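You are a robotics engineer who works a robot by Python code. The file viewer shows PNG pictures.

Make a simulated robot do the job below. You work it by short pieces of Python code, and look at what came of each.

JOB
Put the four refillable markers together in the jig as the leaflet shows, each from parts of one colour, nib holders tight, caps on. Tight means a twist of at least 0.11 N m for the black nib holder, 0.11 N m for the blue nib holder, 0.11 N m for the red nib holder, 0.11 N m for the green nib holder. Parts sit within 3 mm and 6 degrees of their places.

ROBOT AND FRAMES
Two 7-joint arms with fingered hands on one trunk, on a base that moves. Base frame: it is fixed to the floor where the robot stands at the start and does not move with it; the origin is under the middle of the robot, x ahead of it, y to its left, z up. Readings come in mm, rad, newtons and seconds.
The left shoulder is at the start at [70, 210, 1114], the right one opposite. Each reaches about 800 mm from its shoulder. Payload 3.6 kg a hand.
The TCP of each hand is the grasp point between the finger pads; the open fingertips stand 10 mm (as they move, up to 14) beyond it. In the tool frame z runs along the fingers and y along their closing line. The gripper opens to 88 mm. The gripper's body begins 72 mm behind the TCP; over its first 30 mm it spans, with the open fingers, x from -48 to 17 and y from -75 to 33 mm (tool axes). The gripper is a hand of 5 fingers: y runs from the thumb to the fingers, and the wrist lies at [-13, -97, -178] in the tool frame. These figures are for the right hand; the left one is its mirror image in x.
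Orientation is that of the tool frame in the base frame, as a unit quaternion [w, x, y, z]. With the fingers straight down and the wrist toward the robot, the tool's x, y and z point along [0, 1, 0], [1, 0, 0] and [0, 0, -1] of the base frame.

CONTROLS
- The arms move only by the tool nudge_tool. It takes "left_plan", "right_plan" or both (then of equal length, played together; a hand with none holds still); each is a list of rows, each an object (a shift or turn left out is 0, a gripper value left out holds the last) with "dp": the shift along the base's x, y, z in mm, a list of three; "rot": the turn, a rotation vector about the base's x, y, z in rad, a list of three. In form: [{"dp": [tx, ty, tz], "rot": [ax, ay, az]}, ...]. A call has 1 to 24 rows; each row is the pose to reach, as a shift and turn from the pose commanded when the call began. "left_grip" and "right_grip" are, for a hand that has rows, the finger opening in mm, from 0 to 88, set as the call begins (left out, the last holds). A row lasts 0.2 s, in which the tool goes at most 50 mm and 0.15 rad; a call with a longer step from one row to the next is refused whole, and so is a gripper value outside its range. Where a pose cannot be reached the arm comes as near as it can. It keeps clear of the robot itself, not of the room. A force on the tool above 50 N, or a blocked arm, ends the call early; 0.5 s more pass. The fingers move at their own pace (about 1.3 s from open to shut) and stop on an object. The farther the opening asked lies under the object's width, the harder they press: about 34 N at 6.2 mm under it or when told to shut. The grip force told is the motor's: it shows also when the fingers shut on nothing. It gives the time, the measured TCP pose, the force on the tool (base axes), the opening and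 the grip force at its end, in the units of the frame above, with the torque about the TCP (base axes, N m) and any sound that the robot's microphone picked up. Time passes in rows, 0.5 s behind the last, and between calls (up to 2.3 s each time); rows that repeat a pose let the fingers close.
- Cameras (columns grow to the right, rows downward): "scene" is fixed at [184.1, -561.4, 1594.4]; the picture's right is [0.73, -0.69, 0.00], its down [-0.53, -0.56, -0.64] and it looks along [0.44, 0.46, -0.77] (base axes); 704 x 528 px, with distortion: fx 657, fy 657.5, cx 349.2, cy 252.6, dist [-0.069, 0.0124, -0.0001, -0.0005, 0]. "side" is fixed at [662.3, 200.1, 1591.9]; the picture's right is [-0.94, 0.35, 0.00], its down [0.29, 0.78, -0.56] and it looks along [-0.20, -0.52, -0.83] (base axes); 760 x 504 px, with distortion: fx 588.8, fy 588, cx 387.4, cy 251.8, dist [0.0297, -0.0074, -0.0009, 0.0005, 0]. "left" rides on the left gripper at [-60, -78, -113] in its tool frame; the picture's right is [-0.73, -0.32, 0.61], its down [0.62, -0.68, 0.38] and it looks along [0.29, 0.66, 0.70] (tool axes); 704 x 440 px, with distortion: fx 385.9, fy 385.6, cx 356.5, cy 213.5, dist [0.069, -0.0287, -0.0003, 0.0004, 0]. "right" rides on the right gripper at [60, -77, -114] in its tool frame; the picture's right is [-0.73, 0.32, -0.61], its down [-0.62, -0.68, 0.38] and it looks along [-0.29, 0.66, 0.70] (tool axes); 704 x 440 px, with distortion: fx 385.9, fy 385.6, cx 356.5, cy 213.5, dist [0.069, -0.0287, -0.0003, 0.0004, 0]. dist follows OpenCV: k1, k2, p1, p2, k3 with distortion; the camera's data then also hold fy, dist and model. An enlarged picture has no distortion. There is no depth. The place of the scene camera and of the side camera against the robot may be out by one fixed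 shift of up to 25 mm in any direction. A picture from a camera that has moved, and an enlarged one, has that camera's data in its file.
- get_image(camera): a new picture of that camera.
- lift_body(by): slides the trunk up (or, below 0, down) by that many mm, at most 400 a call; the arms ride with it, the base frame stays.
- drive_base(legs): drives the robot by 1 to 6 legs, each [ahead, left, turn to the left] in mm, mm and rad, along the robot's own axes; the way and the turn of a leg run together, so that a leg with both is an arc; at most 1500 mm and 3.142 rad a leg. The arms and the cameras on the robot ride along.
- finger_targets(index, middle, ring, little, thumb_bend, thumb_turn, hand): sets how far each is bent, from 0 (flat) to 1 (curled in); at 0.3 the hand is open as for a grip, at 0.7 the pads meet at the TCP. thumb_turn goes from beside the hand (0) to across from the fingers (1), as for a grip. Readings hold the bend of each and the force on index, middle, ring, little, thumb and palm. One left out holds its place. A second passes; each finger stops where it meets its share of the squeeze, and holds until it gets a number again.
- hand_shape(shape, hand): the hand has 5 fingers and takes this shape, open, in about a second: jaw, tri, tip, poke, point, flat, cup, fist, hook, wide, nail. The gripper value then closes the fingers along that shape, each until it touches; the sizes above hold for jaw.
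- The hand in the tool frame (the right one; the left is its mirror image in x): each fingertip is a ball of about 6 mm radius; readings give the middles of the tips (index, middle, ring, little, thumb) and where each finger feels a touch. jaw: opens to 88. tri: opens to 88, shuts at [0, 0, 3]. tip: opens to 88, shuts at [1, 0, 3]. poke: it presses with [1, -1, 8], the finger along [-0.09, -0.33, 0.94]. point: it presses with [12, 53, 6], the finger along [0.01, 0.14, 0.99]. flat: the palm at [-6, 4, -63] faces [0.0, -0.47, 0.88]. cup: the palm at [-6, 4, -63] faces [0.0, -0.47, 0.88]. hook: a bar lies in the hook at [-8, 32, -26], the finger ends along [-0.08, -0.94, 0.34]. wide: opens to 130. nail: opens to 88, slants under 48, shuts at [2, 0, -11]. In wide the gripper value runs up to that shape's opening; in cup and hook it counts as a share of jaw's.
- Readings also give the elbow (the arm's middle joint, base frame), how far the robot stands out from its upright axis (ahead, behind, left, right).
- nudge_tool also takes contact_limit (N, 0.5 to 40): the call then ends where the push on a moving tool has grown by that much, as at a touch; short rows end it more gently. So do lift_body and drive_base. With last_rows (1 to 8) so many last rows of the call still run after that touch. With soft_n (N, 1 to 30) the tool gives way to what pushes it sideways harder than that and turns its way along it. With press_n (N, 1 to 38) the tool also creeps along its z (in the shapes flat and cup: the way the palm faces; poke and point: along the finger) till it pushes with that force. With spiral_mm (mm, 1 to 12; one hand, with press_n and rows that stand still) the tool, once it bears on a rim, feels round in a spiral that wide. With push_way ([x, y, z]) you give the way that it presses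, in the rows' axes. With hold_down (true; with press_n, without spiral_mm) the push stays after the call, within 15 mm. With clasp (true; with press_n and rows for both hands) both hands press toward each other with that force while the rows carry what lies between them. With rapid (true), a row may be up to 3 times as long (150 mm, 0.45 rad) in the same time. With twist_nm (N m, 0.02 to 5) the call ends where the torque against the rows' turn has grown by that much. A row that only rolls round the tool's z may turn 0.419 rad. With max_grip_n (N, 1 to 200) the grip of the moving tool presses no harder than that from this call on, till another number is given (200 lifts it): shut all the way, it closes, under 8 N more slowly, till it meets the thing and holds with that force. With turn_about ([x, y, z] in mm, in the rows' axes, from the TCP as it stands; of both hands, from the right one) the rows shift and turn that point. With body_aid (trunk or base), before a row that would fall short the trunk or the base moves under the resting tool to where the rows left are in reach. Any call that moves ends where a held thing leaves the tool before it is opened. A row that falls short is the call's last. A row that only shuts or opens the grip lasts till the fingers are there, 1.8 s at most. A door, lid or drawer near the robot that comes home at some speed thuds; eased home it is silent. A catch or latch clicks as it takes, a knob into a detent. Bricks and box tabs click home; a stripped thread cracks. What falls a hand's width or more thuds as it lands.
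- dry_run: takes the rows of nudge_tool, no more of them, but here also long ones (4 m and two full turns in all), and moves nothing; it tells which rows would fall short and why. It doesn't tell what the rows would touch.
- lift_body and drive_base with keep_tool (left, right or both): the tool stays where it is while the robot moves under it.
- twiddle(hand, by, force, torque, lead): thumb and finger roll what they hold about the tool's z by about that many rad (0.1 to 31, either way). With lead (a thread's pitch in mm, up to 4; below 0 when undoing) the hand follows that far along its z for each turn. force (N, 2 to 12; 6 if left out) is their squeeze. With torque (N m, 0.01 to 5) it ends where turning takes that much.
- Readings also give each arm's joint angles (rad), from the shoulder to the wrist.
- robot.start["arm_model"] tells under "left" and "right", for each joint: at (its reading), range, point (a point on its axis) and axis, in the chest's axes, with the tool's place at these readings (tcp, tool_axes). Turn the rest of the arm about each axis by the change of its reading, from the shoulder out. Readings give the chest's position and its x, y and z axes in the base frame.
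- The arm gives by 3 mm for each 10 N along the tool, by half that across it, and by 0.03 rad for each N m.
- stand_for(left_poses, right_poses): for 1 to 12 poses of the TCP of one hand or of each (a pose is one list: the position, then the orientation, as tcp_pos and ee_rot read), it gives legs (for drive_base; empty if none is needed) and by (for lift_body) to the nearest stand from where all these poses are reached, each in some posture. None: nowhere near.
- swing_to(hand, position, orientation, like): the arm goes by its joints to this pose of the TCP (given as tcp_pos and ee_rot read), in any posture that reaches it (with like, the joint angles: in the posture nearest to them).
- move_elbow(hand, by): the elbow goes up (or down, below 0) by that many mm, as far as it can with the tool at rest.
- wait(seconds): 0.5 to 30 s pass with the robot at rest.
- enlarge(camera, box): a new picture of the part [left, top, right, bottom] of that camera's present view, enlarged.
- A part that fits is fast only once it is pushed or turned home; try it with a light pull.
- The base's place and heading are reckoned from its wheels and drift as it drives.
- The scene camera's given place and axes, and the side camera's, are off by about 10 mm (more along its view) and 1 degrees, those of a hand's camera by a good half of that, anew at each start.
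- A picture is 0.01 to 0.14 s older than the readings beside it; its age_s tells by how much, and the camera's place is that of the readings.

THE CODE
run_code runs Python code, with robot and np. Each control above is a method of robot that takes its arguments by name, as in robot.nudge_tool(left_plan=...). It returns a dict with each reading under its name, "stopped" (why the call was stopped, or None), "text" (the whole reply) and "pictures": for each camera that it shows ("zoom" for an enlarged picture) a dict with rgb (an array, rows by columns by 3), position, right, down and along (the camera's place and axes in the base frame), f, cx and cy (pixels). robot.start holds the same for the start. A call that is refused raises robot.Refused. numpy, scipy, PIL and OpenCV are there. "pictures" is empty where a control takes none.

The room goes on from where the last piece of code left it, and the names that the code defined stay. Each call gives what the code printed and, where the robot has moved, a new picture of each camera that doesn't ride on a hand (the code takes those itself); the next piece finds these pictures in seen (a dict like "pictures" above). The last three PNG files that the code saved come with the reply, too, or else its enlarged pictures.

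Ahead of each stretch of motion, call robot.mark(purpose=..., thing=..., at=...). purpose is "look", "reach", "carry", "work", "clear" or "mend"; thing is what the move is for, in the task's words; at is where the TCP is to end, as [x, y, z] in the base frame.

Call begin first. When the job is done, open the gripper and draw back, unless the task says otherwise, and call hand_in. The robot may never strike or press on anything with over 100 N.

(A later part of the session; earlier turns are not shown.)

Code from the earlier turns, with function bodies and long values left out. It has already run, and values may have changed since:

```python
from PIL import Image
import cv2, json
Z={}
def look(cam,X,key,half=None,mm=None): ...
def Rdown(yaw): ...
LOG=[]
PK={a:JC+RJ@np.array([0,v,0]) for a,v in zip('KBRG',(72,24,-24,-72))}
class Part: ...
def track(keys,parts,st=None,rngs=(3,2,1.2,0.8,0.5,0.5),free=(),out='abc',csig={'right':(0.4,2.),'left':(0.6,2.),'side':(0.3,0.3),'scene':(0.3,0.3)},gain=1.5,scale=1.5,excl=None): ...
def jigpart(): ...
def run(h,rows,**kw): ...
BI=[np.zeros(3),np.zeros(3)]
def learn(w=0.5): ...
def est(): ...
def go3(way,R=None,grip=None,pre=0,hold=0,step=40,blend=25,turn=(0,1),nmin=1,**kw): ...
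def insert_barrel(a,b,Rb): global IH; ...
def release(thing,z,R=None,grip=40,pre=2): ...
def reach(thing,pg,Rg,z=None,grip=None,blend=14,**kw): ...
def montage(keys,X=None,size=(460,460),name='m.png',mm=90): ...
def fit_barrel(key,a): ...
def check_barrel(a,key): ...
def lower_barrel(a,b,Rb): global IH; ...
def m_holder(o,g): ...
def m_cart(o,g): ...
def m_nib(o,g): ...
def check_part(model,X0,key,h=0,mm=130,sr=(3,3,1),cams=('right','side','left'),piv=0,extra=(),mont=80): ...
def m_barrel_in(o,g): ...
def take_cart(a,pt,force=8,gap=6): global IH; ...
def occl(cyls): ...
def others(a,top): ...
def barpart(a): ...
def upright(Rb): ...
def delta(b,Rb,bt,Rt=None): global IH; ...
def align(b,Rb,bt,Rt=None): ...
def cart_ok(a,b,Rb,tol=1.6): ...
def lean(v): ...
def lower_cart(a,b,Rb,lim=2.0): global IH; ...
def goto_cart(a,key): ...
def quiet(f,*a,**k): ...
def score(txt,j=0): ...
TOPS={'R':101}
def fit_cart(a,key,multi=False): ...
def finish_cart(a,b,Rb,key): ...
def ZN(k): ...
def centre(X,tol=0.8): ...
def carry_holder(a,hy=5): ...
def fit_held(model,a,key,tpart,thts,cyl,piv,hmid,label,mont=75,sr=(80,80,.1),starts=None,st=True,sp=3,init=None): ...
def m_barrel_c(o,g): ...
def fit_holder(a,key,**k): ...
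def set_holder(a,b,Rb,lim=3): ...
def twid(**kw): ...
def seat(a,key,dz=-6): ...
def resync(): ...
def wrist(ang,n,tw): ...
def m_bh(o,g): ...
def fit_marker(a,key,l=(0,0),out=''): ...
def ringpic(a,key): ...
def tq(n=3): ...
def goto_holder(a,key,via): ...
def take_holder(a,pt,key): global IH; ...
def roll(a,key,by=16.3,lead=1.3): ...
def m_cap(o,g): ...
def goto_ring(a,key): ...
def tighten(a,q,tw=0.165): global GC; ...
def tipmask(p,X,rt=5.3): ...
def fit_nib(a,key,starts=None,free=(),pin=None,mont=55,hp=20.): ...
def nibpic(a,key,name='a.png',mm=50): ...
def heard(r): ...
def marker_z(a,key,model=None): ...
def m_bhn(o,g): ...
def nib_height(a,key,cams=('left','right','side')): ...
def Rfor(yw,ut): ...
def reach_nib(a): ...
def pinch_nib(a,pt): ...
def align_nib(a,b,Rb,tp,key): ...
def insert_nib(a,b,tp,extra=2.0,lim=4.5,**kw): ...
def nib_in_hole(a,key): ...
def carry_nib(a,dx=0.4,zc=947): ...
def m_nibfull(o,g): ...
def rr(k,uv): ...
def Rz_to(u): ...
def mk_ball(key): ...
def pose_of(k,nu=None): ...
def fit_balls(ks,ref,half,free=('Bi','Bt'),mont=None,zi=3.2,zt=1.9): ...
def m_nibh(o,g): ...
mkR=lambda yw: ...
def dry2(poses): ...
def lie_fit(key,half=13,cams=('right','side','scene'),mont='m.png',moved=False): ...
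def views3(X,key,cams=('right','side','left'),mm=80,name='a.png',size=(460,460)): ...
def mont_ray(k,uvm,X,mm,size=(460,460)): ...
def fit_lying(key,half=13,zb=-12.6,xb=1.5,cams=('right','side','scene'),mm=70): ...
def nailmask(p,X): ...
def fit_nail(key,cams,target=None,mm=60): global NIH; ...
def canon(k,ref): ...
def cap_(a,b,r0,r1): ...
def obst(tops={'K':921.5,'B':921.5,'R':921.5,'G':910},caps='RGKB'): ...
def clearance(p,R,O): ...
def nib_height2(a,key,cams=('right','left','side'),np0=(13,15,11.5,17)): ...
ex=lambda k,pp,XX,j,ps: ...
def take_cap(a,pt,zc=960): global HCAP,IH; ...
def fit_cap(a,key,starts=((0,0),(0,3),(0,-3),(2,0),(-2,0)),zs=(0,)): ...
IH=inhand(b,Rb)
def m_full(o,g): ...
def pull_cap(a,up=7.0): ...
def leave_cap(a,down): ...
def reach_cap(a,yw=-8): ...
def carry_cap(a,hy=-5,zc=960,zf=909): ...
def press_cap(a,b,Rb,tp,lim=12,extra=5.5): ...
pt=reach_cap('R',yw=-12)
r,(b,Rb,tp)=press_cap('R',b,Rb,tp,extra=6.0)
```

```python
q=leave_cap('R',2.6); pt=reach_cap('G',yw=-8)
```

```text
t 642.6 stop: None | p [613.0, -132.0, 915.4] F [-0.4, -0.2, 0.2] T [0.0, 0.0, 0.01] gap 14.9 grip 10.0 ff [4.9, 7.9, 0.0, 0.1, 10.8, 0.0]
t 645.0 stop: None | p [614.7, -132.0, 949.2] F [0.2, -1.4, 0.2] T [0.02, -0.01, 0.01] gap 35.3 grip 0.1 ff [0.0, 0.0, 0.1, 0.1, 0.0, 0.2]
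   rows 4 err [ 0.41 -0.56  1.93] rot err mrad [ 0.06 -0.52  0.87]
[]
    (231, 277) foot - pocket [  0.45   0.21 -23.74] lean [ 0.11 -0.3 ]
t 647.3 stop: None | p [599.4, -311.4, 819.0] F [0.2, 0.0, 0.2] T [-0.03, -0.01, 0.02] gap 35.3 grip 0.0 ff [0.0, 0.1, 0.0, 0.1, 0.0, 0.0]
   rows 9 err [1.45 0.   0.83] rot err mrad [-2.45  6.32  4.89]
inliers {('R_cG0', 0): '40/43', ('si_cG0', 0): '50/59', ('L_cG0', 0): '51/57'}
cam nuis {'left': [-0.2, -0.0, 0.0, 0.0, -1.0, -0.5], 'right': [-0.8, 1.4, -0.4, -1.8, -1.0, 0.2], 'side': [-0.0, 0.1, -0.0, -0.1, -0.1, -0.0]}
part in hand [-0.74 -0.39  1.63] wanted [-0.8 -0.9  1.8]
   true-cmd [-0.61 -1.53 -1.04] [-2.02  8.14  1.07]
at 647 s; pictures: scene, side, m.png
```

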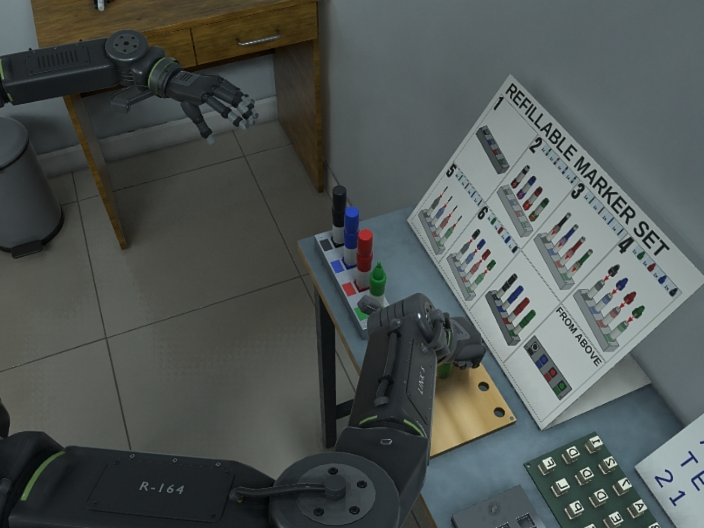

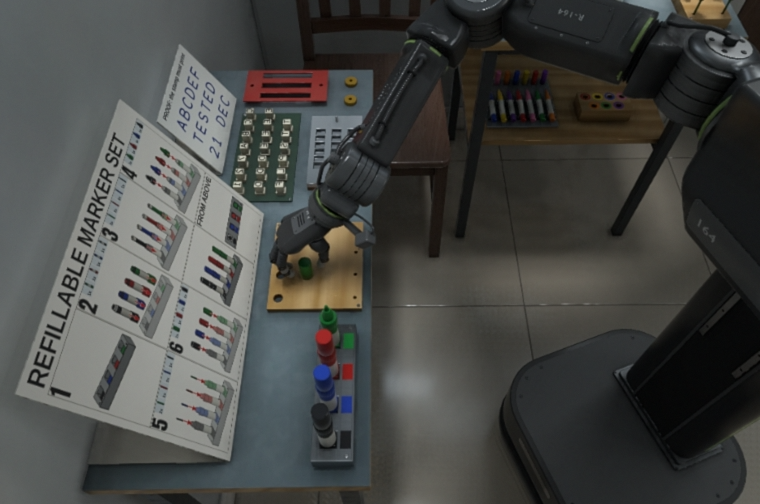

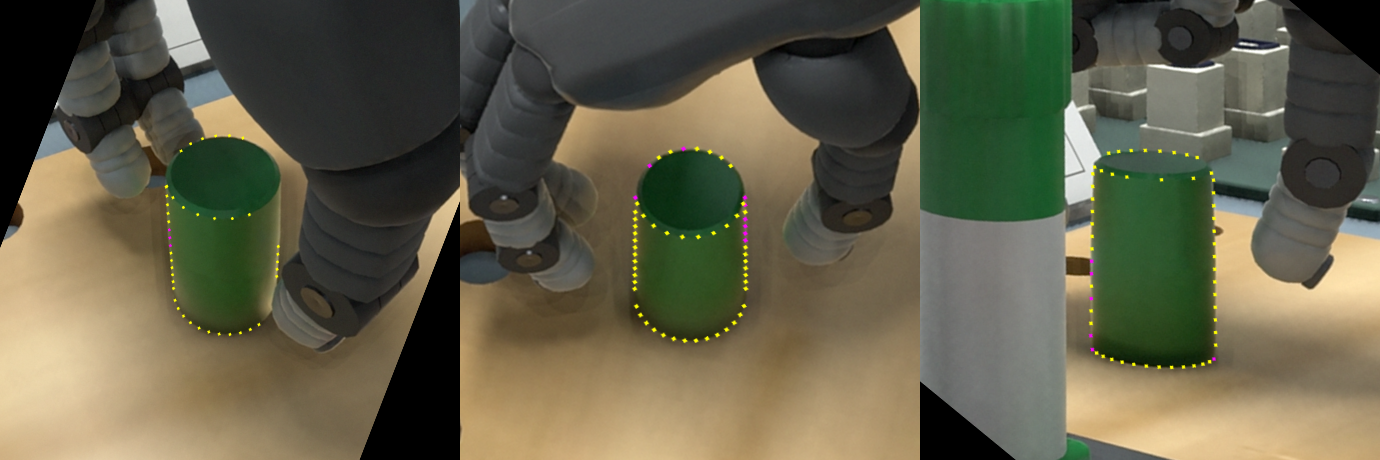

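```python
r=take_cap('G',pt); IH[0][:2]=[-1.2,-0.4]; BI[0][:]=[-0.6,-1.2,-0.2]; r=carry_cap('G'); b,Rb,tp=fit_cap('G','cG2')
```

```text
centring [ 0.51 -0.01 -0.  ] grip at h 23.335454231816243
t 649.7 stop: None | p [599.0, -311.4, 819.2] F [-0.2, 0.0, 0.0] T [0.01, 0.03, 0.0] gap 14.8 grip 9.8 ff [4.7, 5.4, 0.1, 0.0, 9.6, 0.1]
[[8.0, 13.2, 3.9], [-6.6, 13.5, 3.2]] [-0.1, -14.5, 2.1]
t 652.4 stop: None | p [597.8, -175.6, 934.2] F [-0.5, 0.3, -0.4] T [0.03, 0.0, 0.0] gap 14.7 grip 9.9 ff [4.8, 6.0, 0.0, 0.0, 9.4, 0.0]
   rows 11 err [ 0.51  0.84 -1.02] rot err mrad [ 1.35 -1.43  2.08]
[[8.0, 13.2, 3.9], [-6.6, 13.5, 3.2]] [-0.1, -14.5, 2.1] []
    [(150, [1.8, 1.1]), (150, [1.8, 1.1]), (147, [1.8, 1.0]), (146, [1.8, 1.1]), (150, [1.8, 1.1])]
(150, 166) (289, 334) cap foot - shoulder [ 0.53  0.42 19.73] lean [1.76 1.06] | marker foot [  0.34   0.24 -23.78] lean [0.09 0.09] | grip in hand [-0.11  0.69  0.53] [  1.22   1.72 -57.26]
   true-cmd [-0.33 -1.13 -0.77] [-1.13  2.97 -0.12]
at 652 s; pictures: scene, side, b.png, m.png
```

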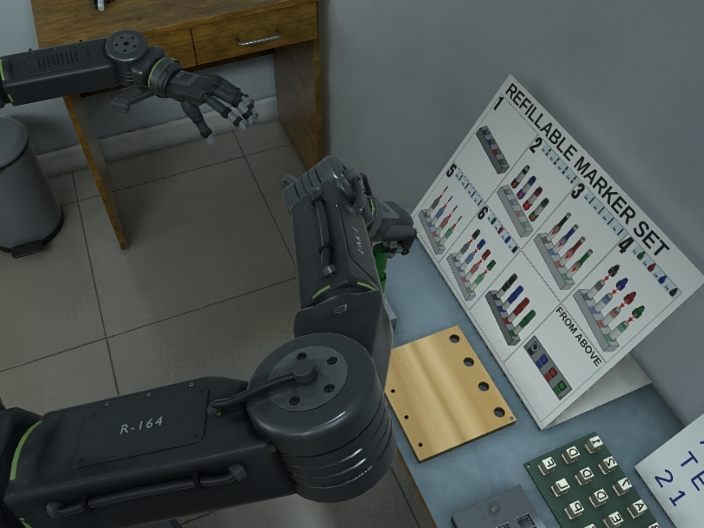

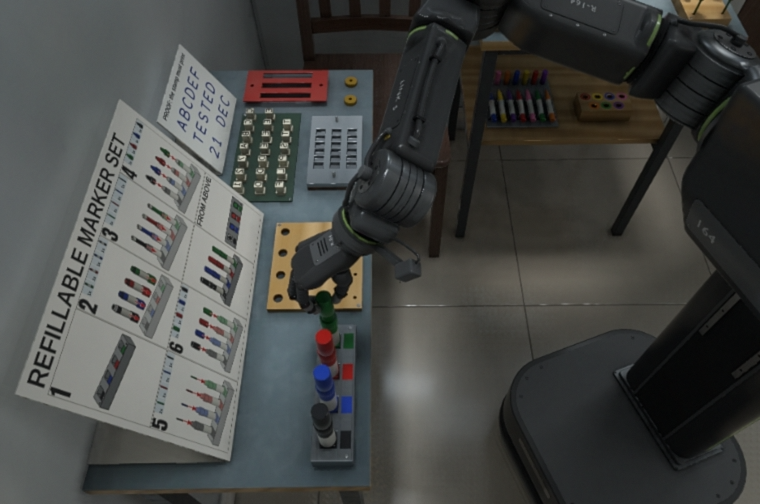

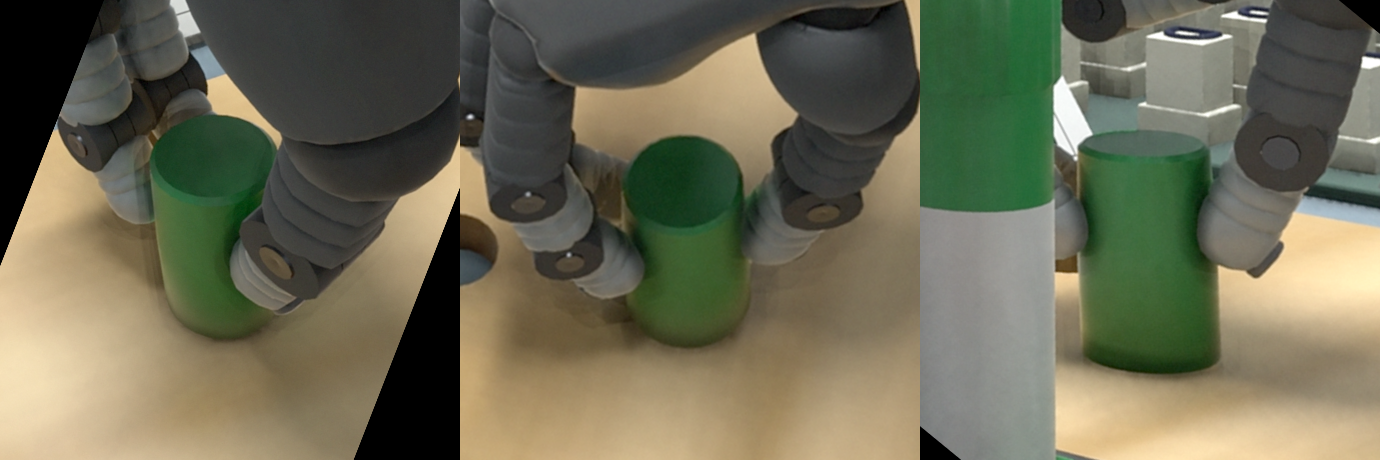

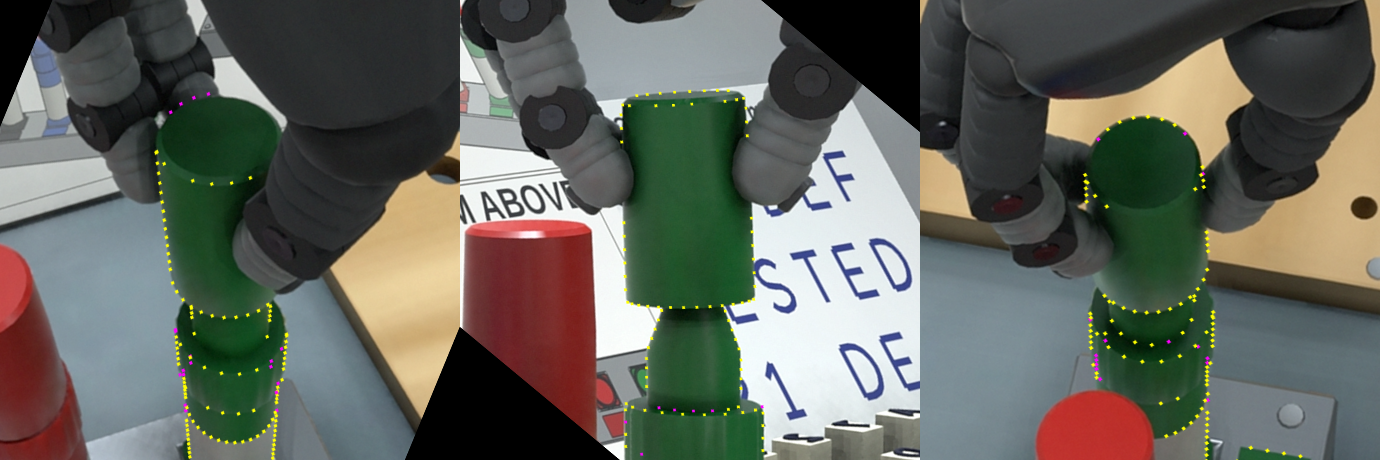

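```python
r,(b,Rb,tp)=press_cap('G',b,Rb,tp,extra=6.0)
```

```text
t 655.4 stop: None | p [596.0, -176.6, 914.2] F [0.9, 0.2, 9.6] T [0.01, 0.02, -0.03] gap 14.2 grip 9.7 ff [6.4, 6.7, 0.0, 0.1, 10.5, 0.0]
['heard: snap'] moved [ -1.99  -0.22 -20.07] planned 19.733870470162742 [[6.3, 13.1, 3.1], [-7.4, 13.7, 2.9]] [-0.4, -14.2, 2.6]
    [(132, [-0.4, 0.1]), (133, [-0.4, 0.1]), (132, [-0.4, 0.1]), (132, [-0.4, 0.1])]
(133, 169) (261, 295) cap foot - shoulder [ 0.12 -0.09  0.21] lean [-0.36  0.09] | marker foot [  0.43   0.21 -23.59] lean [-0.51 -0.06] | grip in hand [-0.52  0.28 -0.06] [  1.12   1.48 -57.27]
   true-cmd [-0.87 -1.12  4.55] [-4.21  1.05  0.27]
at 655 s; pictures: scene, side, m.png
```

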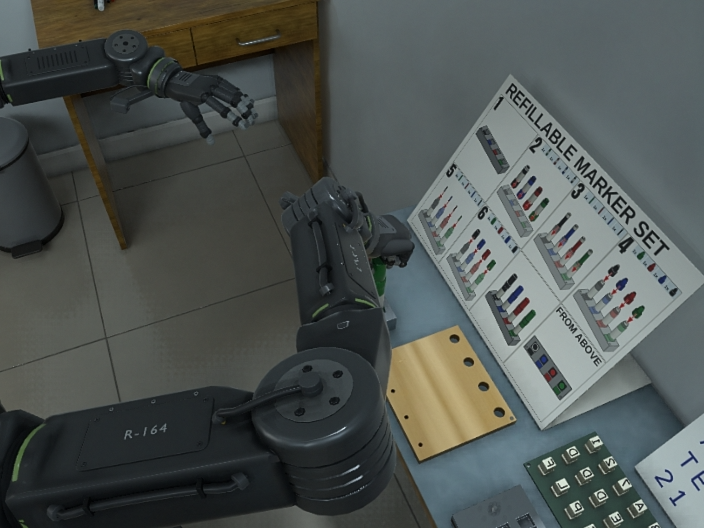

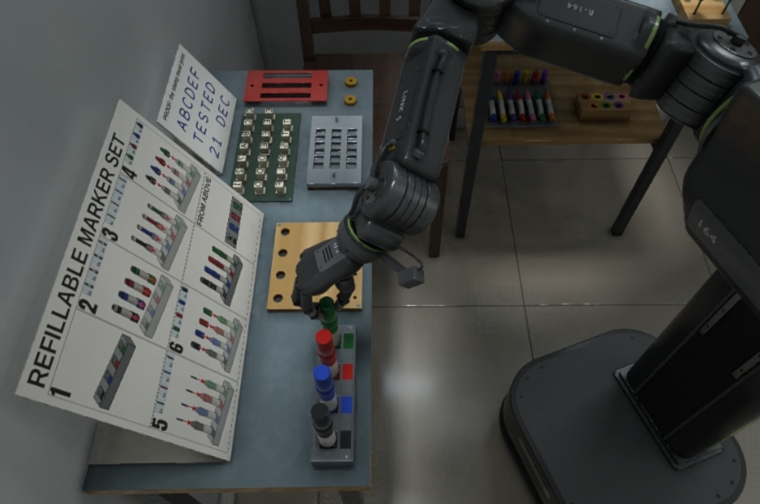

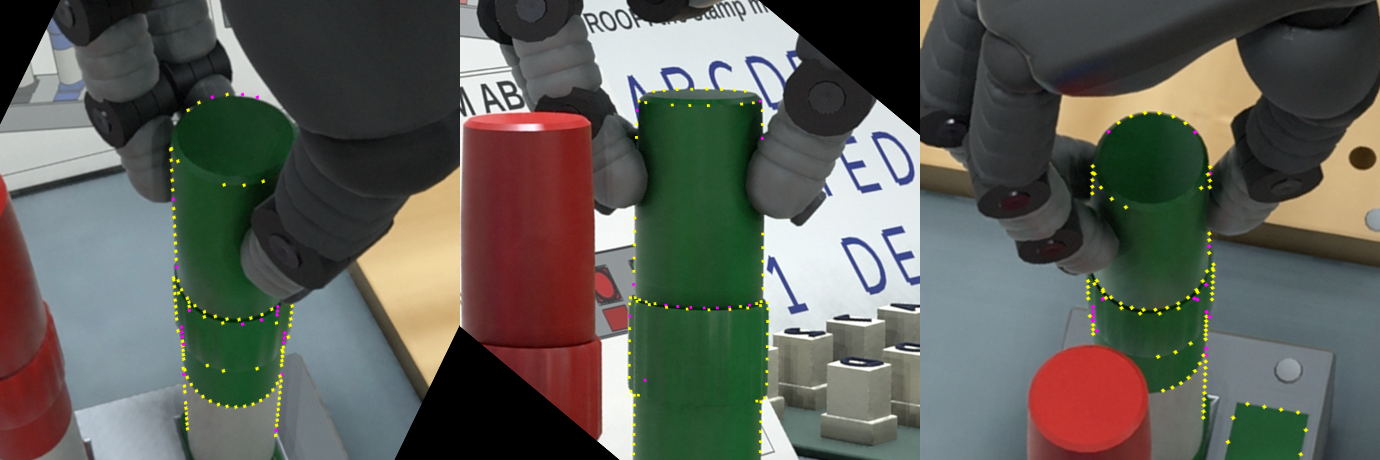

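```python
q=pull_cap('G',9.0)
```

```text
t 656.5 stop: None | p [595.6, -176.7, 917.3] F [0.6, -0.6, -0.3] T [-0.03, -0.02, -0.02] gap 14.0 grip 9.9 ff [5.6, 5.8, 0.0, 0.0, 9.4, 0.0]
[]
    (202, 236) foot - pocket [  0.72   0.55 -21.43] lean [-0.7  -0.69]
at 656 s; pictures: scene, side, a.png
```

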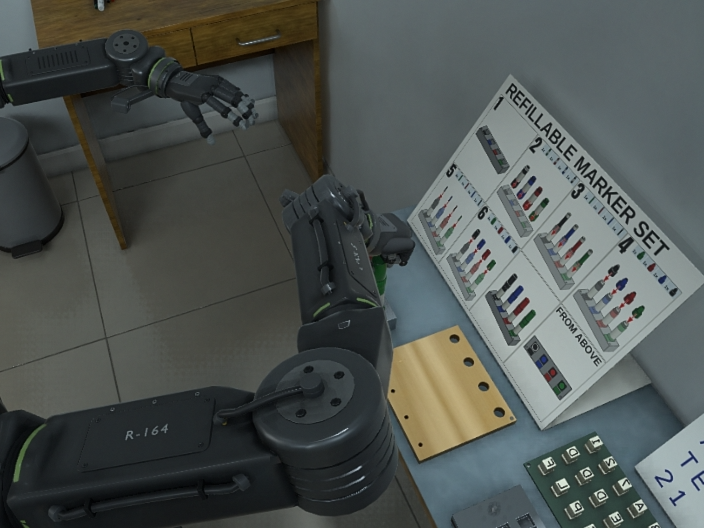

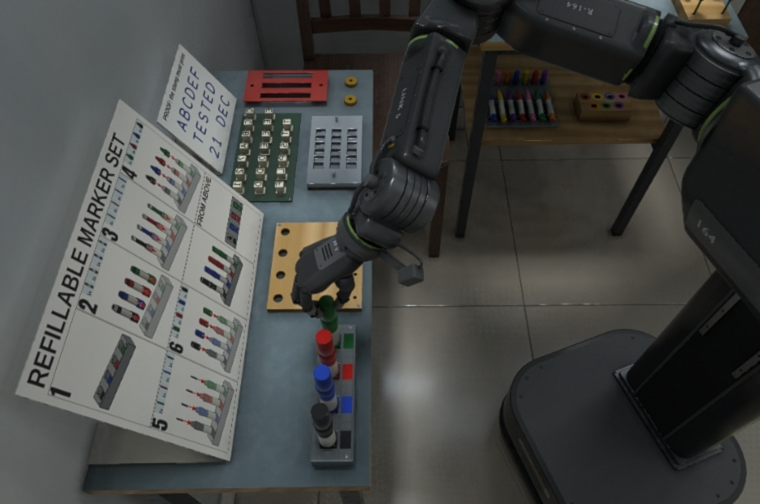

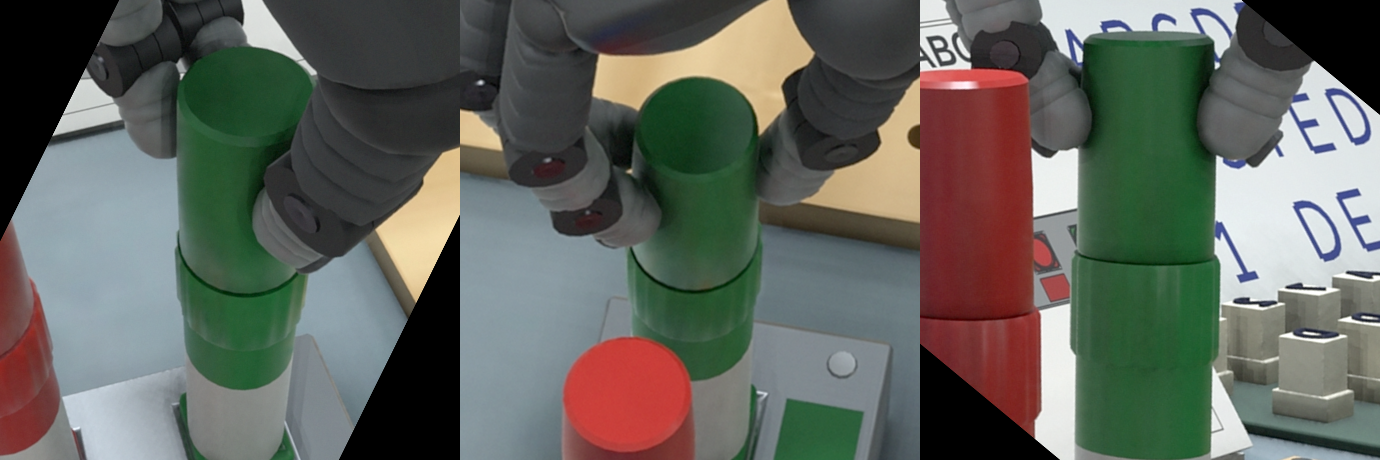

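```python
r=run('right',[{'dp':[0,0,-2]},{'dp':[0,0,-3.2]}])
p,R=est(); pe=np.array([490.,-300.,1010.])
robot.mark(purpose='clear',thing='green cap',at=pe.tolist())
r=go3([p+[0,0,50],pe],Rdown(-3),grip=50,pre=2,blend=18,step=32,turn=(.3,1)); print(heard(r)); TOPS['G']=140
for a in 'KBRG':
    X=PK[a]+[0,0,55]; ks=[look('left',X,'fin'+a,mm=260),look('side',X,'fin'+a),look('scene',X,'fin'+a)]
    q=Part(m_full,PK[a]+[0.3,0.2,-23.7],sp=(1,1,2),sr=(30,30,.1),piv=12); _,t=quiet(track,ks,[q,jigpart()],st=None,out='',excl=occl(others(a,TOPS)))
    print(a,score(t),'foot - pocket',q.pose()[0]-PK[a],'lean',q.pose()[1][:2,2]*57.3)
Xc=(PK['B']+PK['R'])/2+[0,0,45]
ks=[look('left',Xc,'finall',mm=420),look('scene',Xc,'finall',mm=300),look('side',Xc,'finall',mm=330)]
track.ims={k:cv2.resize((255*np.clip(Z[k]['rgb']/255*1.4,0,1)**0.75).astype(np.uint8),None,fx=1.5,fy=1.5,interpolation=cv2.INTER_CUBIC) for k in ks}
montage(ks,Xc,mm=230,size=(520,520),name='a.png')
z1=robot.enlarge(camera='scene',box=[465,275,615,410])['pictures']['zoom']['rgb']; Image.fromarray((255*(z1/255)**0.7).astype(np.uint8)).save('b.png')
print([(round(l['time_s']),l['heard']) for l in LOG if l.get('heard')])
```

```text
t 657.1 stop: None | p [598.2, -175.9, 914.9] F [0.0, -0.2, 0.1] T [0.06, 0.0, -0.03] gap 14.0 grip 9.9 ff [5.6, 5.7, 0.0, 0.0, 9.4, 0.0]
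t 661.0 stop: None | p [490.5, -299.2, 1009.2] F [0.5, -0.7, 0.2] T [-0.01, 0.0, 0.0] gap 50.2 grip 0.1 ff [0.1, 0.1, 0.0, 0.0, 0.0, 0.0]
   rows 11 err [ 0.25  0.59 -0.44] rot err mrad [2.42 2.46 1.14]
[]
K (313, 380) foot - pocket [  0.36  -0.08 -23.84] lean [ 0.05 -0.05]
B (282, 343) foot - pocket [  0.21   0.31 -23.7 ] lean [ 0.08 -0.2 ]
R (261, 325) foot - pocket [  0.49   0.13 -23.67] lean [ 0.11 -0.17]
G (256, 326) foot - pocket [  0.57   0.68 -23.54] lean [ 0.11 -0.18]
[(504, 'snap'), (522, 'snap'), (543, 'snap'), (555, 'thud'), (586, 'snap'), (607, 'snap'), (626, 'snap'), (641, 'snap'), (655, 'snap')]
at 661 s; pictures: scene, side, a.png, b.png
```

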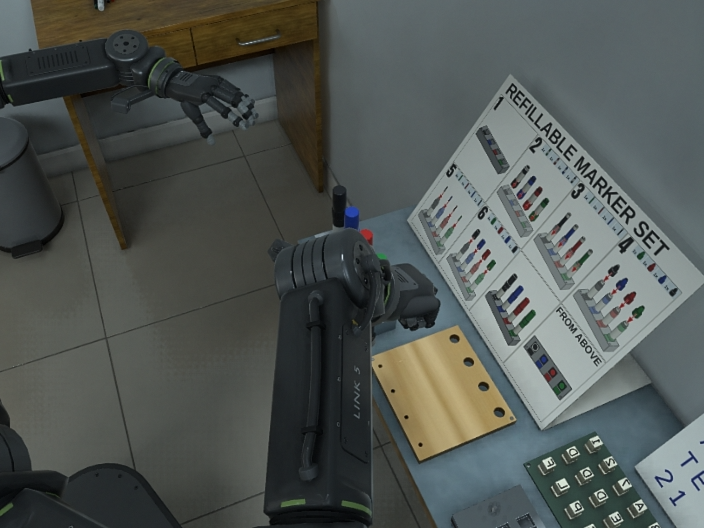

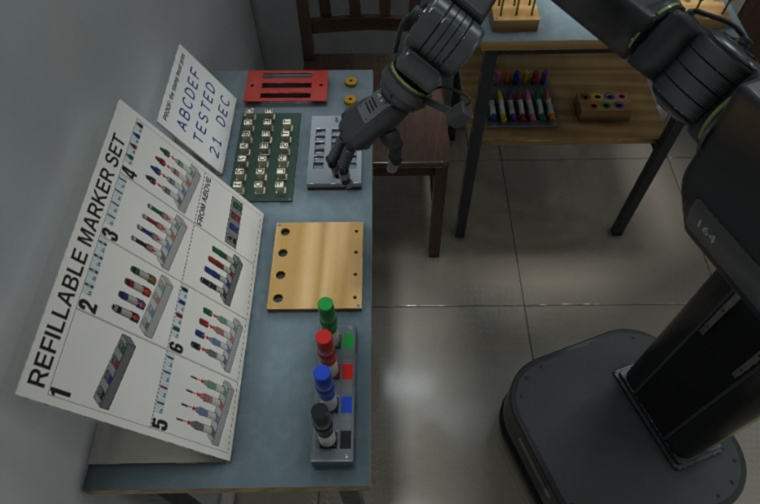

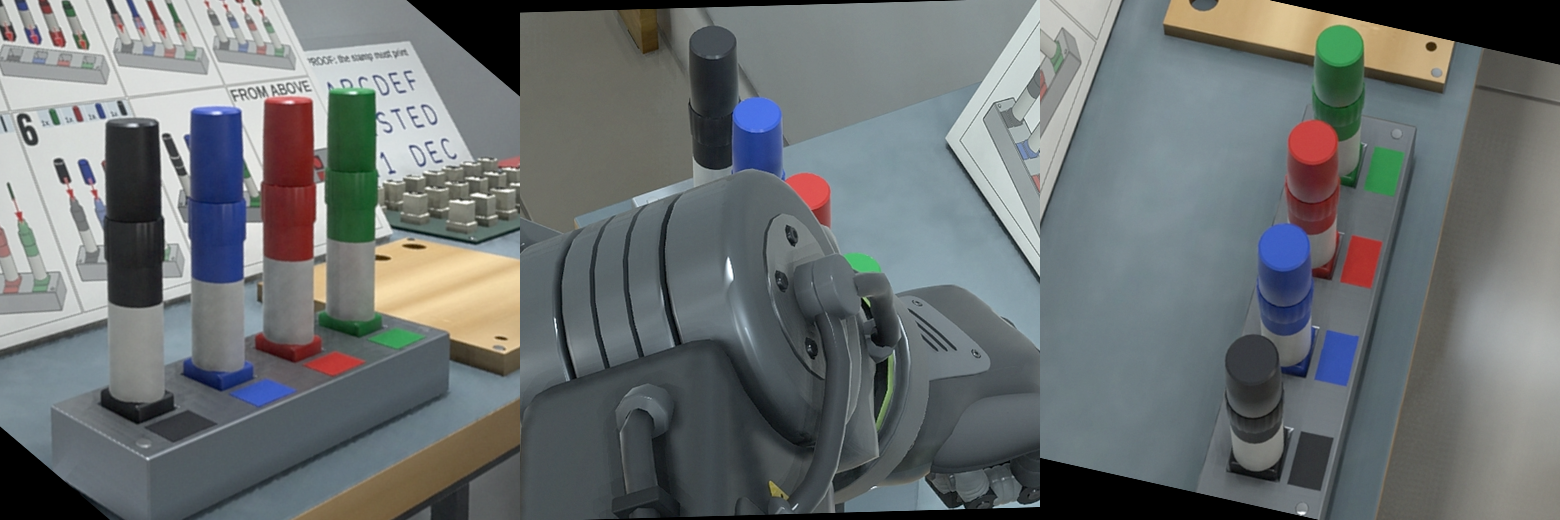

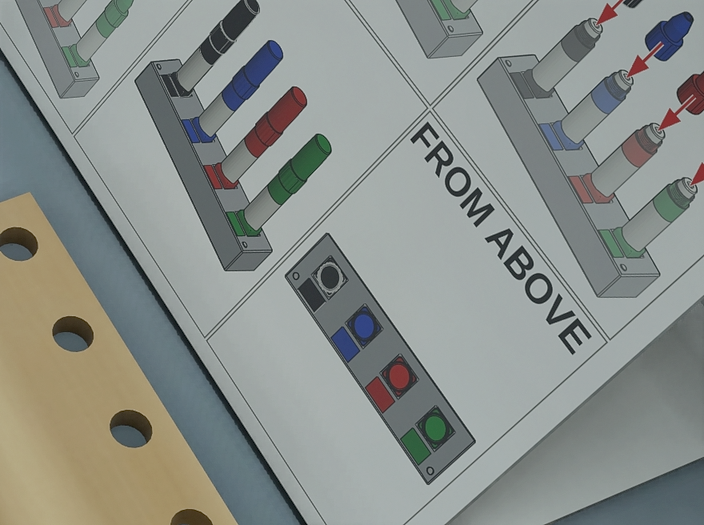

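Request:
hand_in()

```text
Handed in.
```

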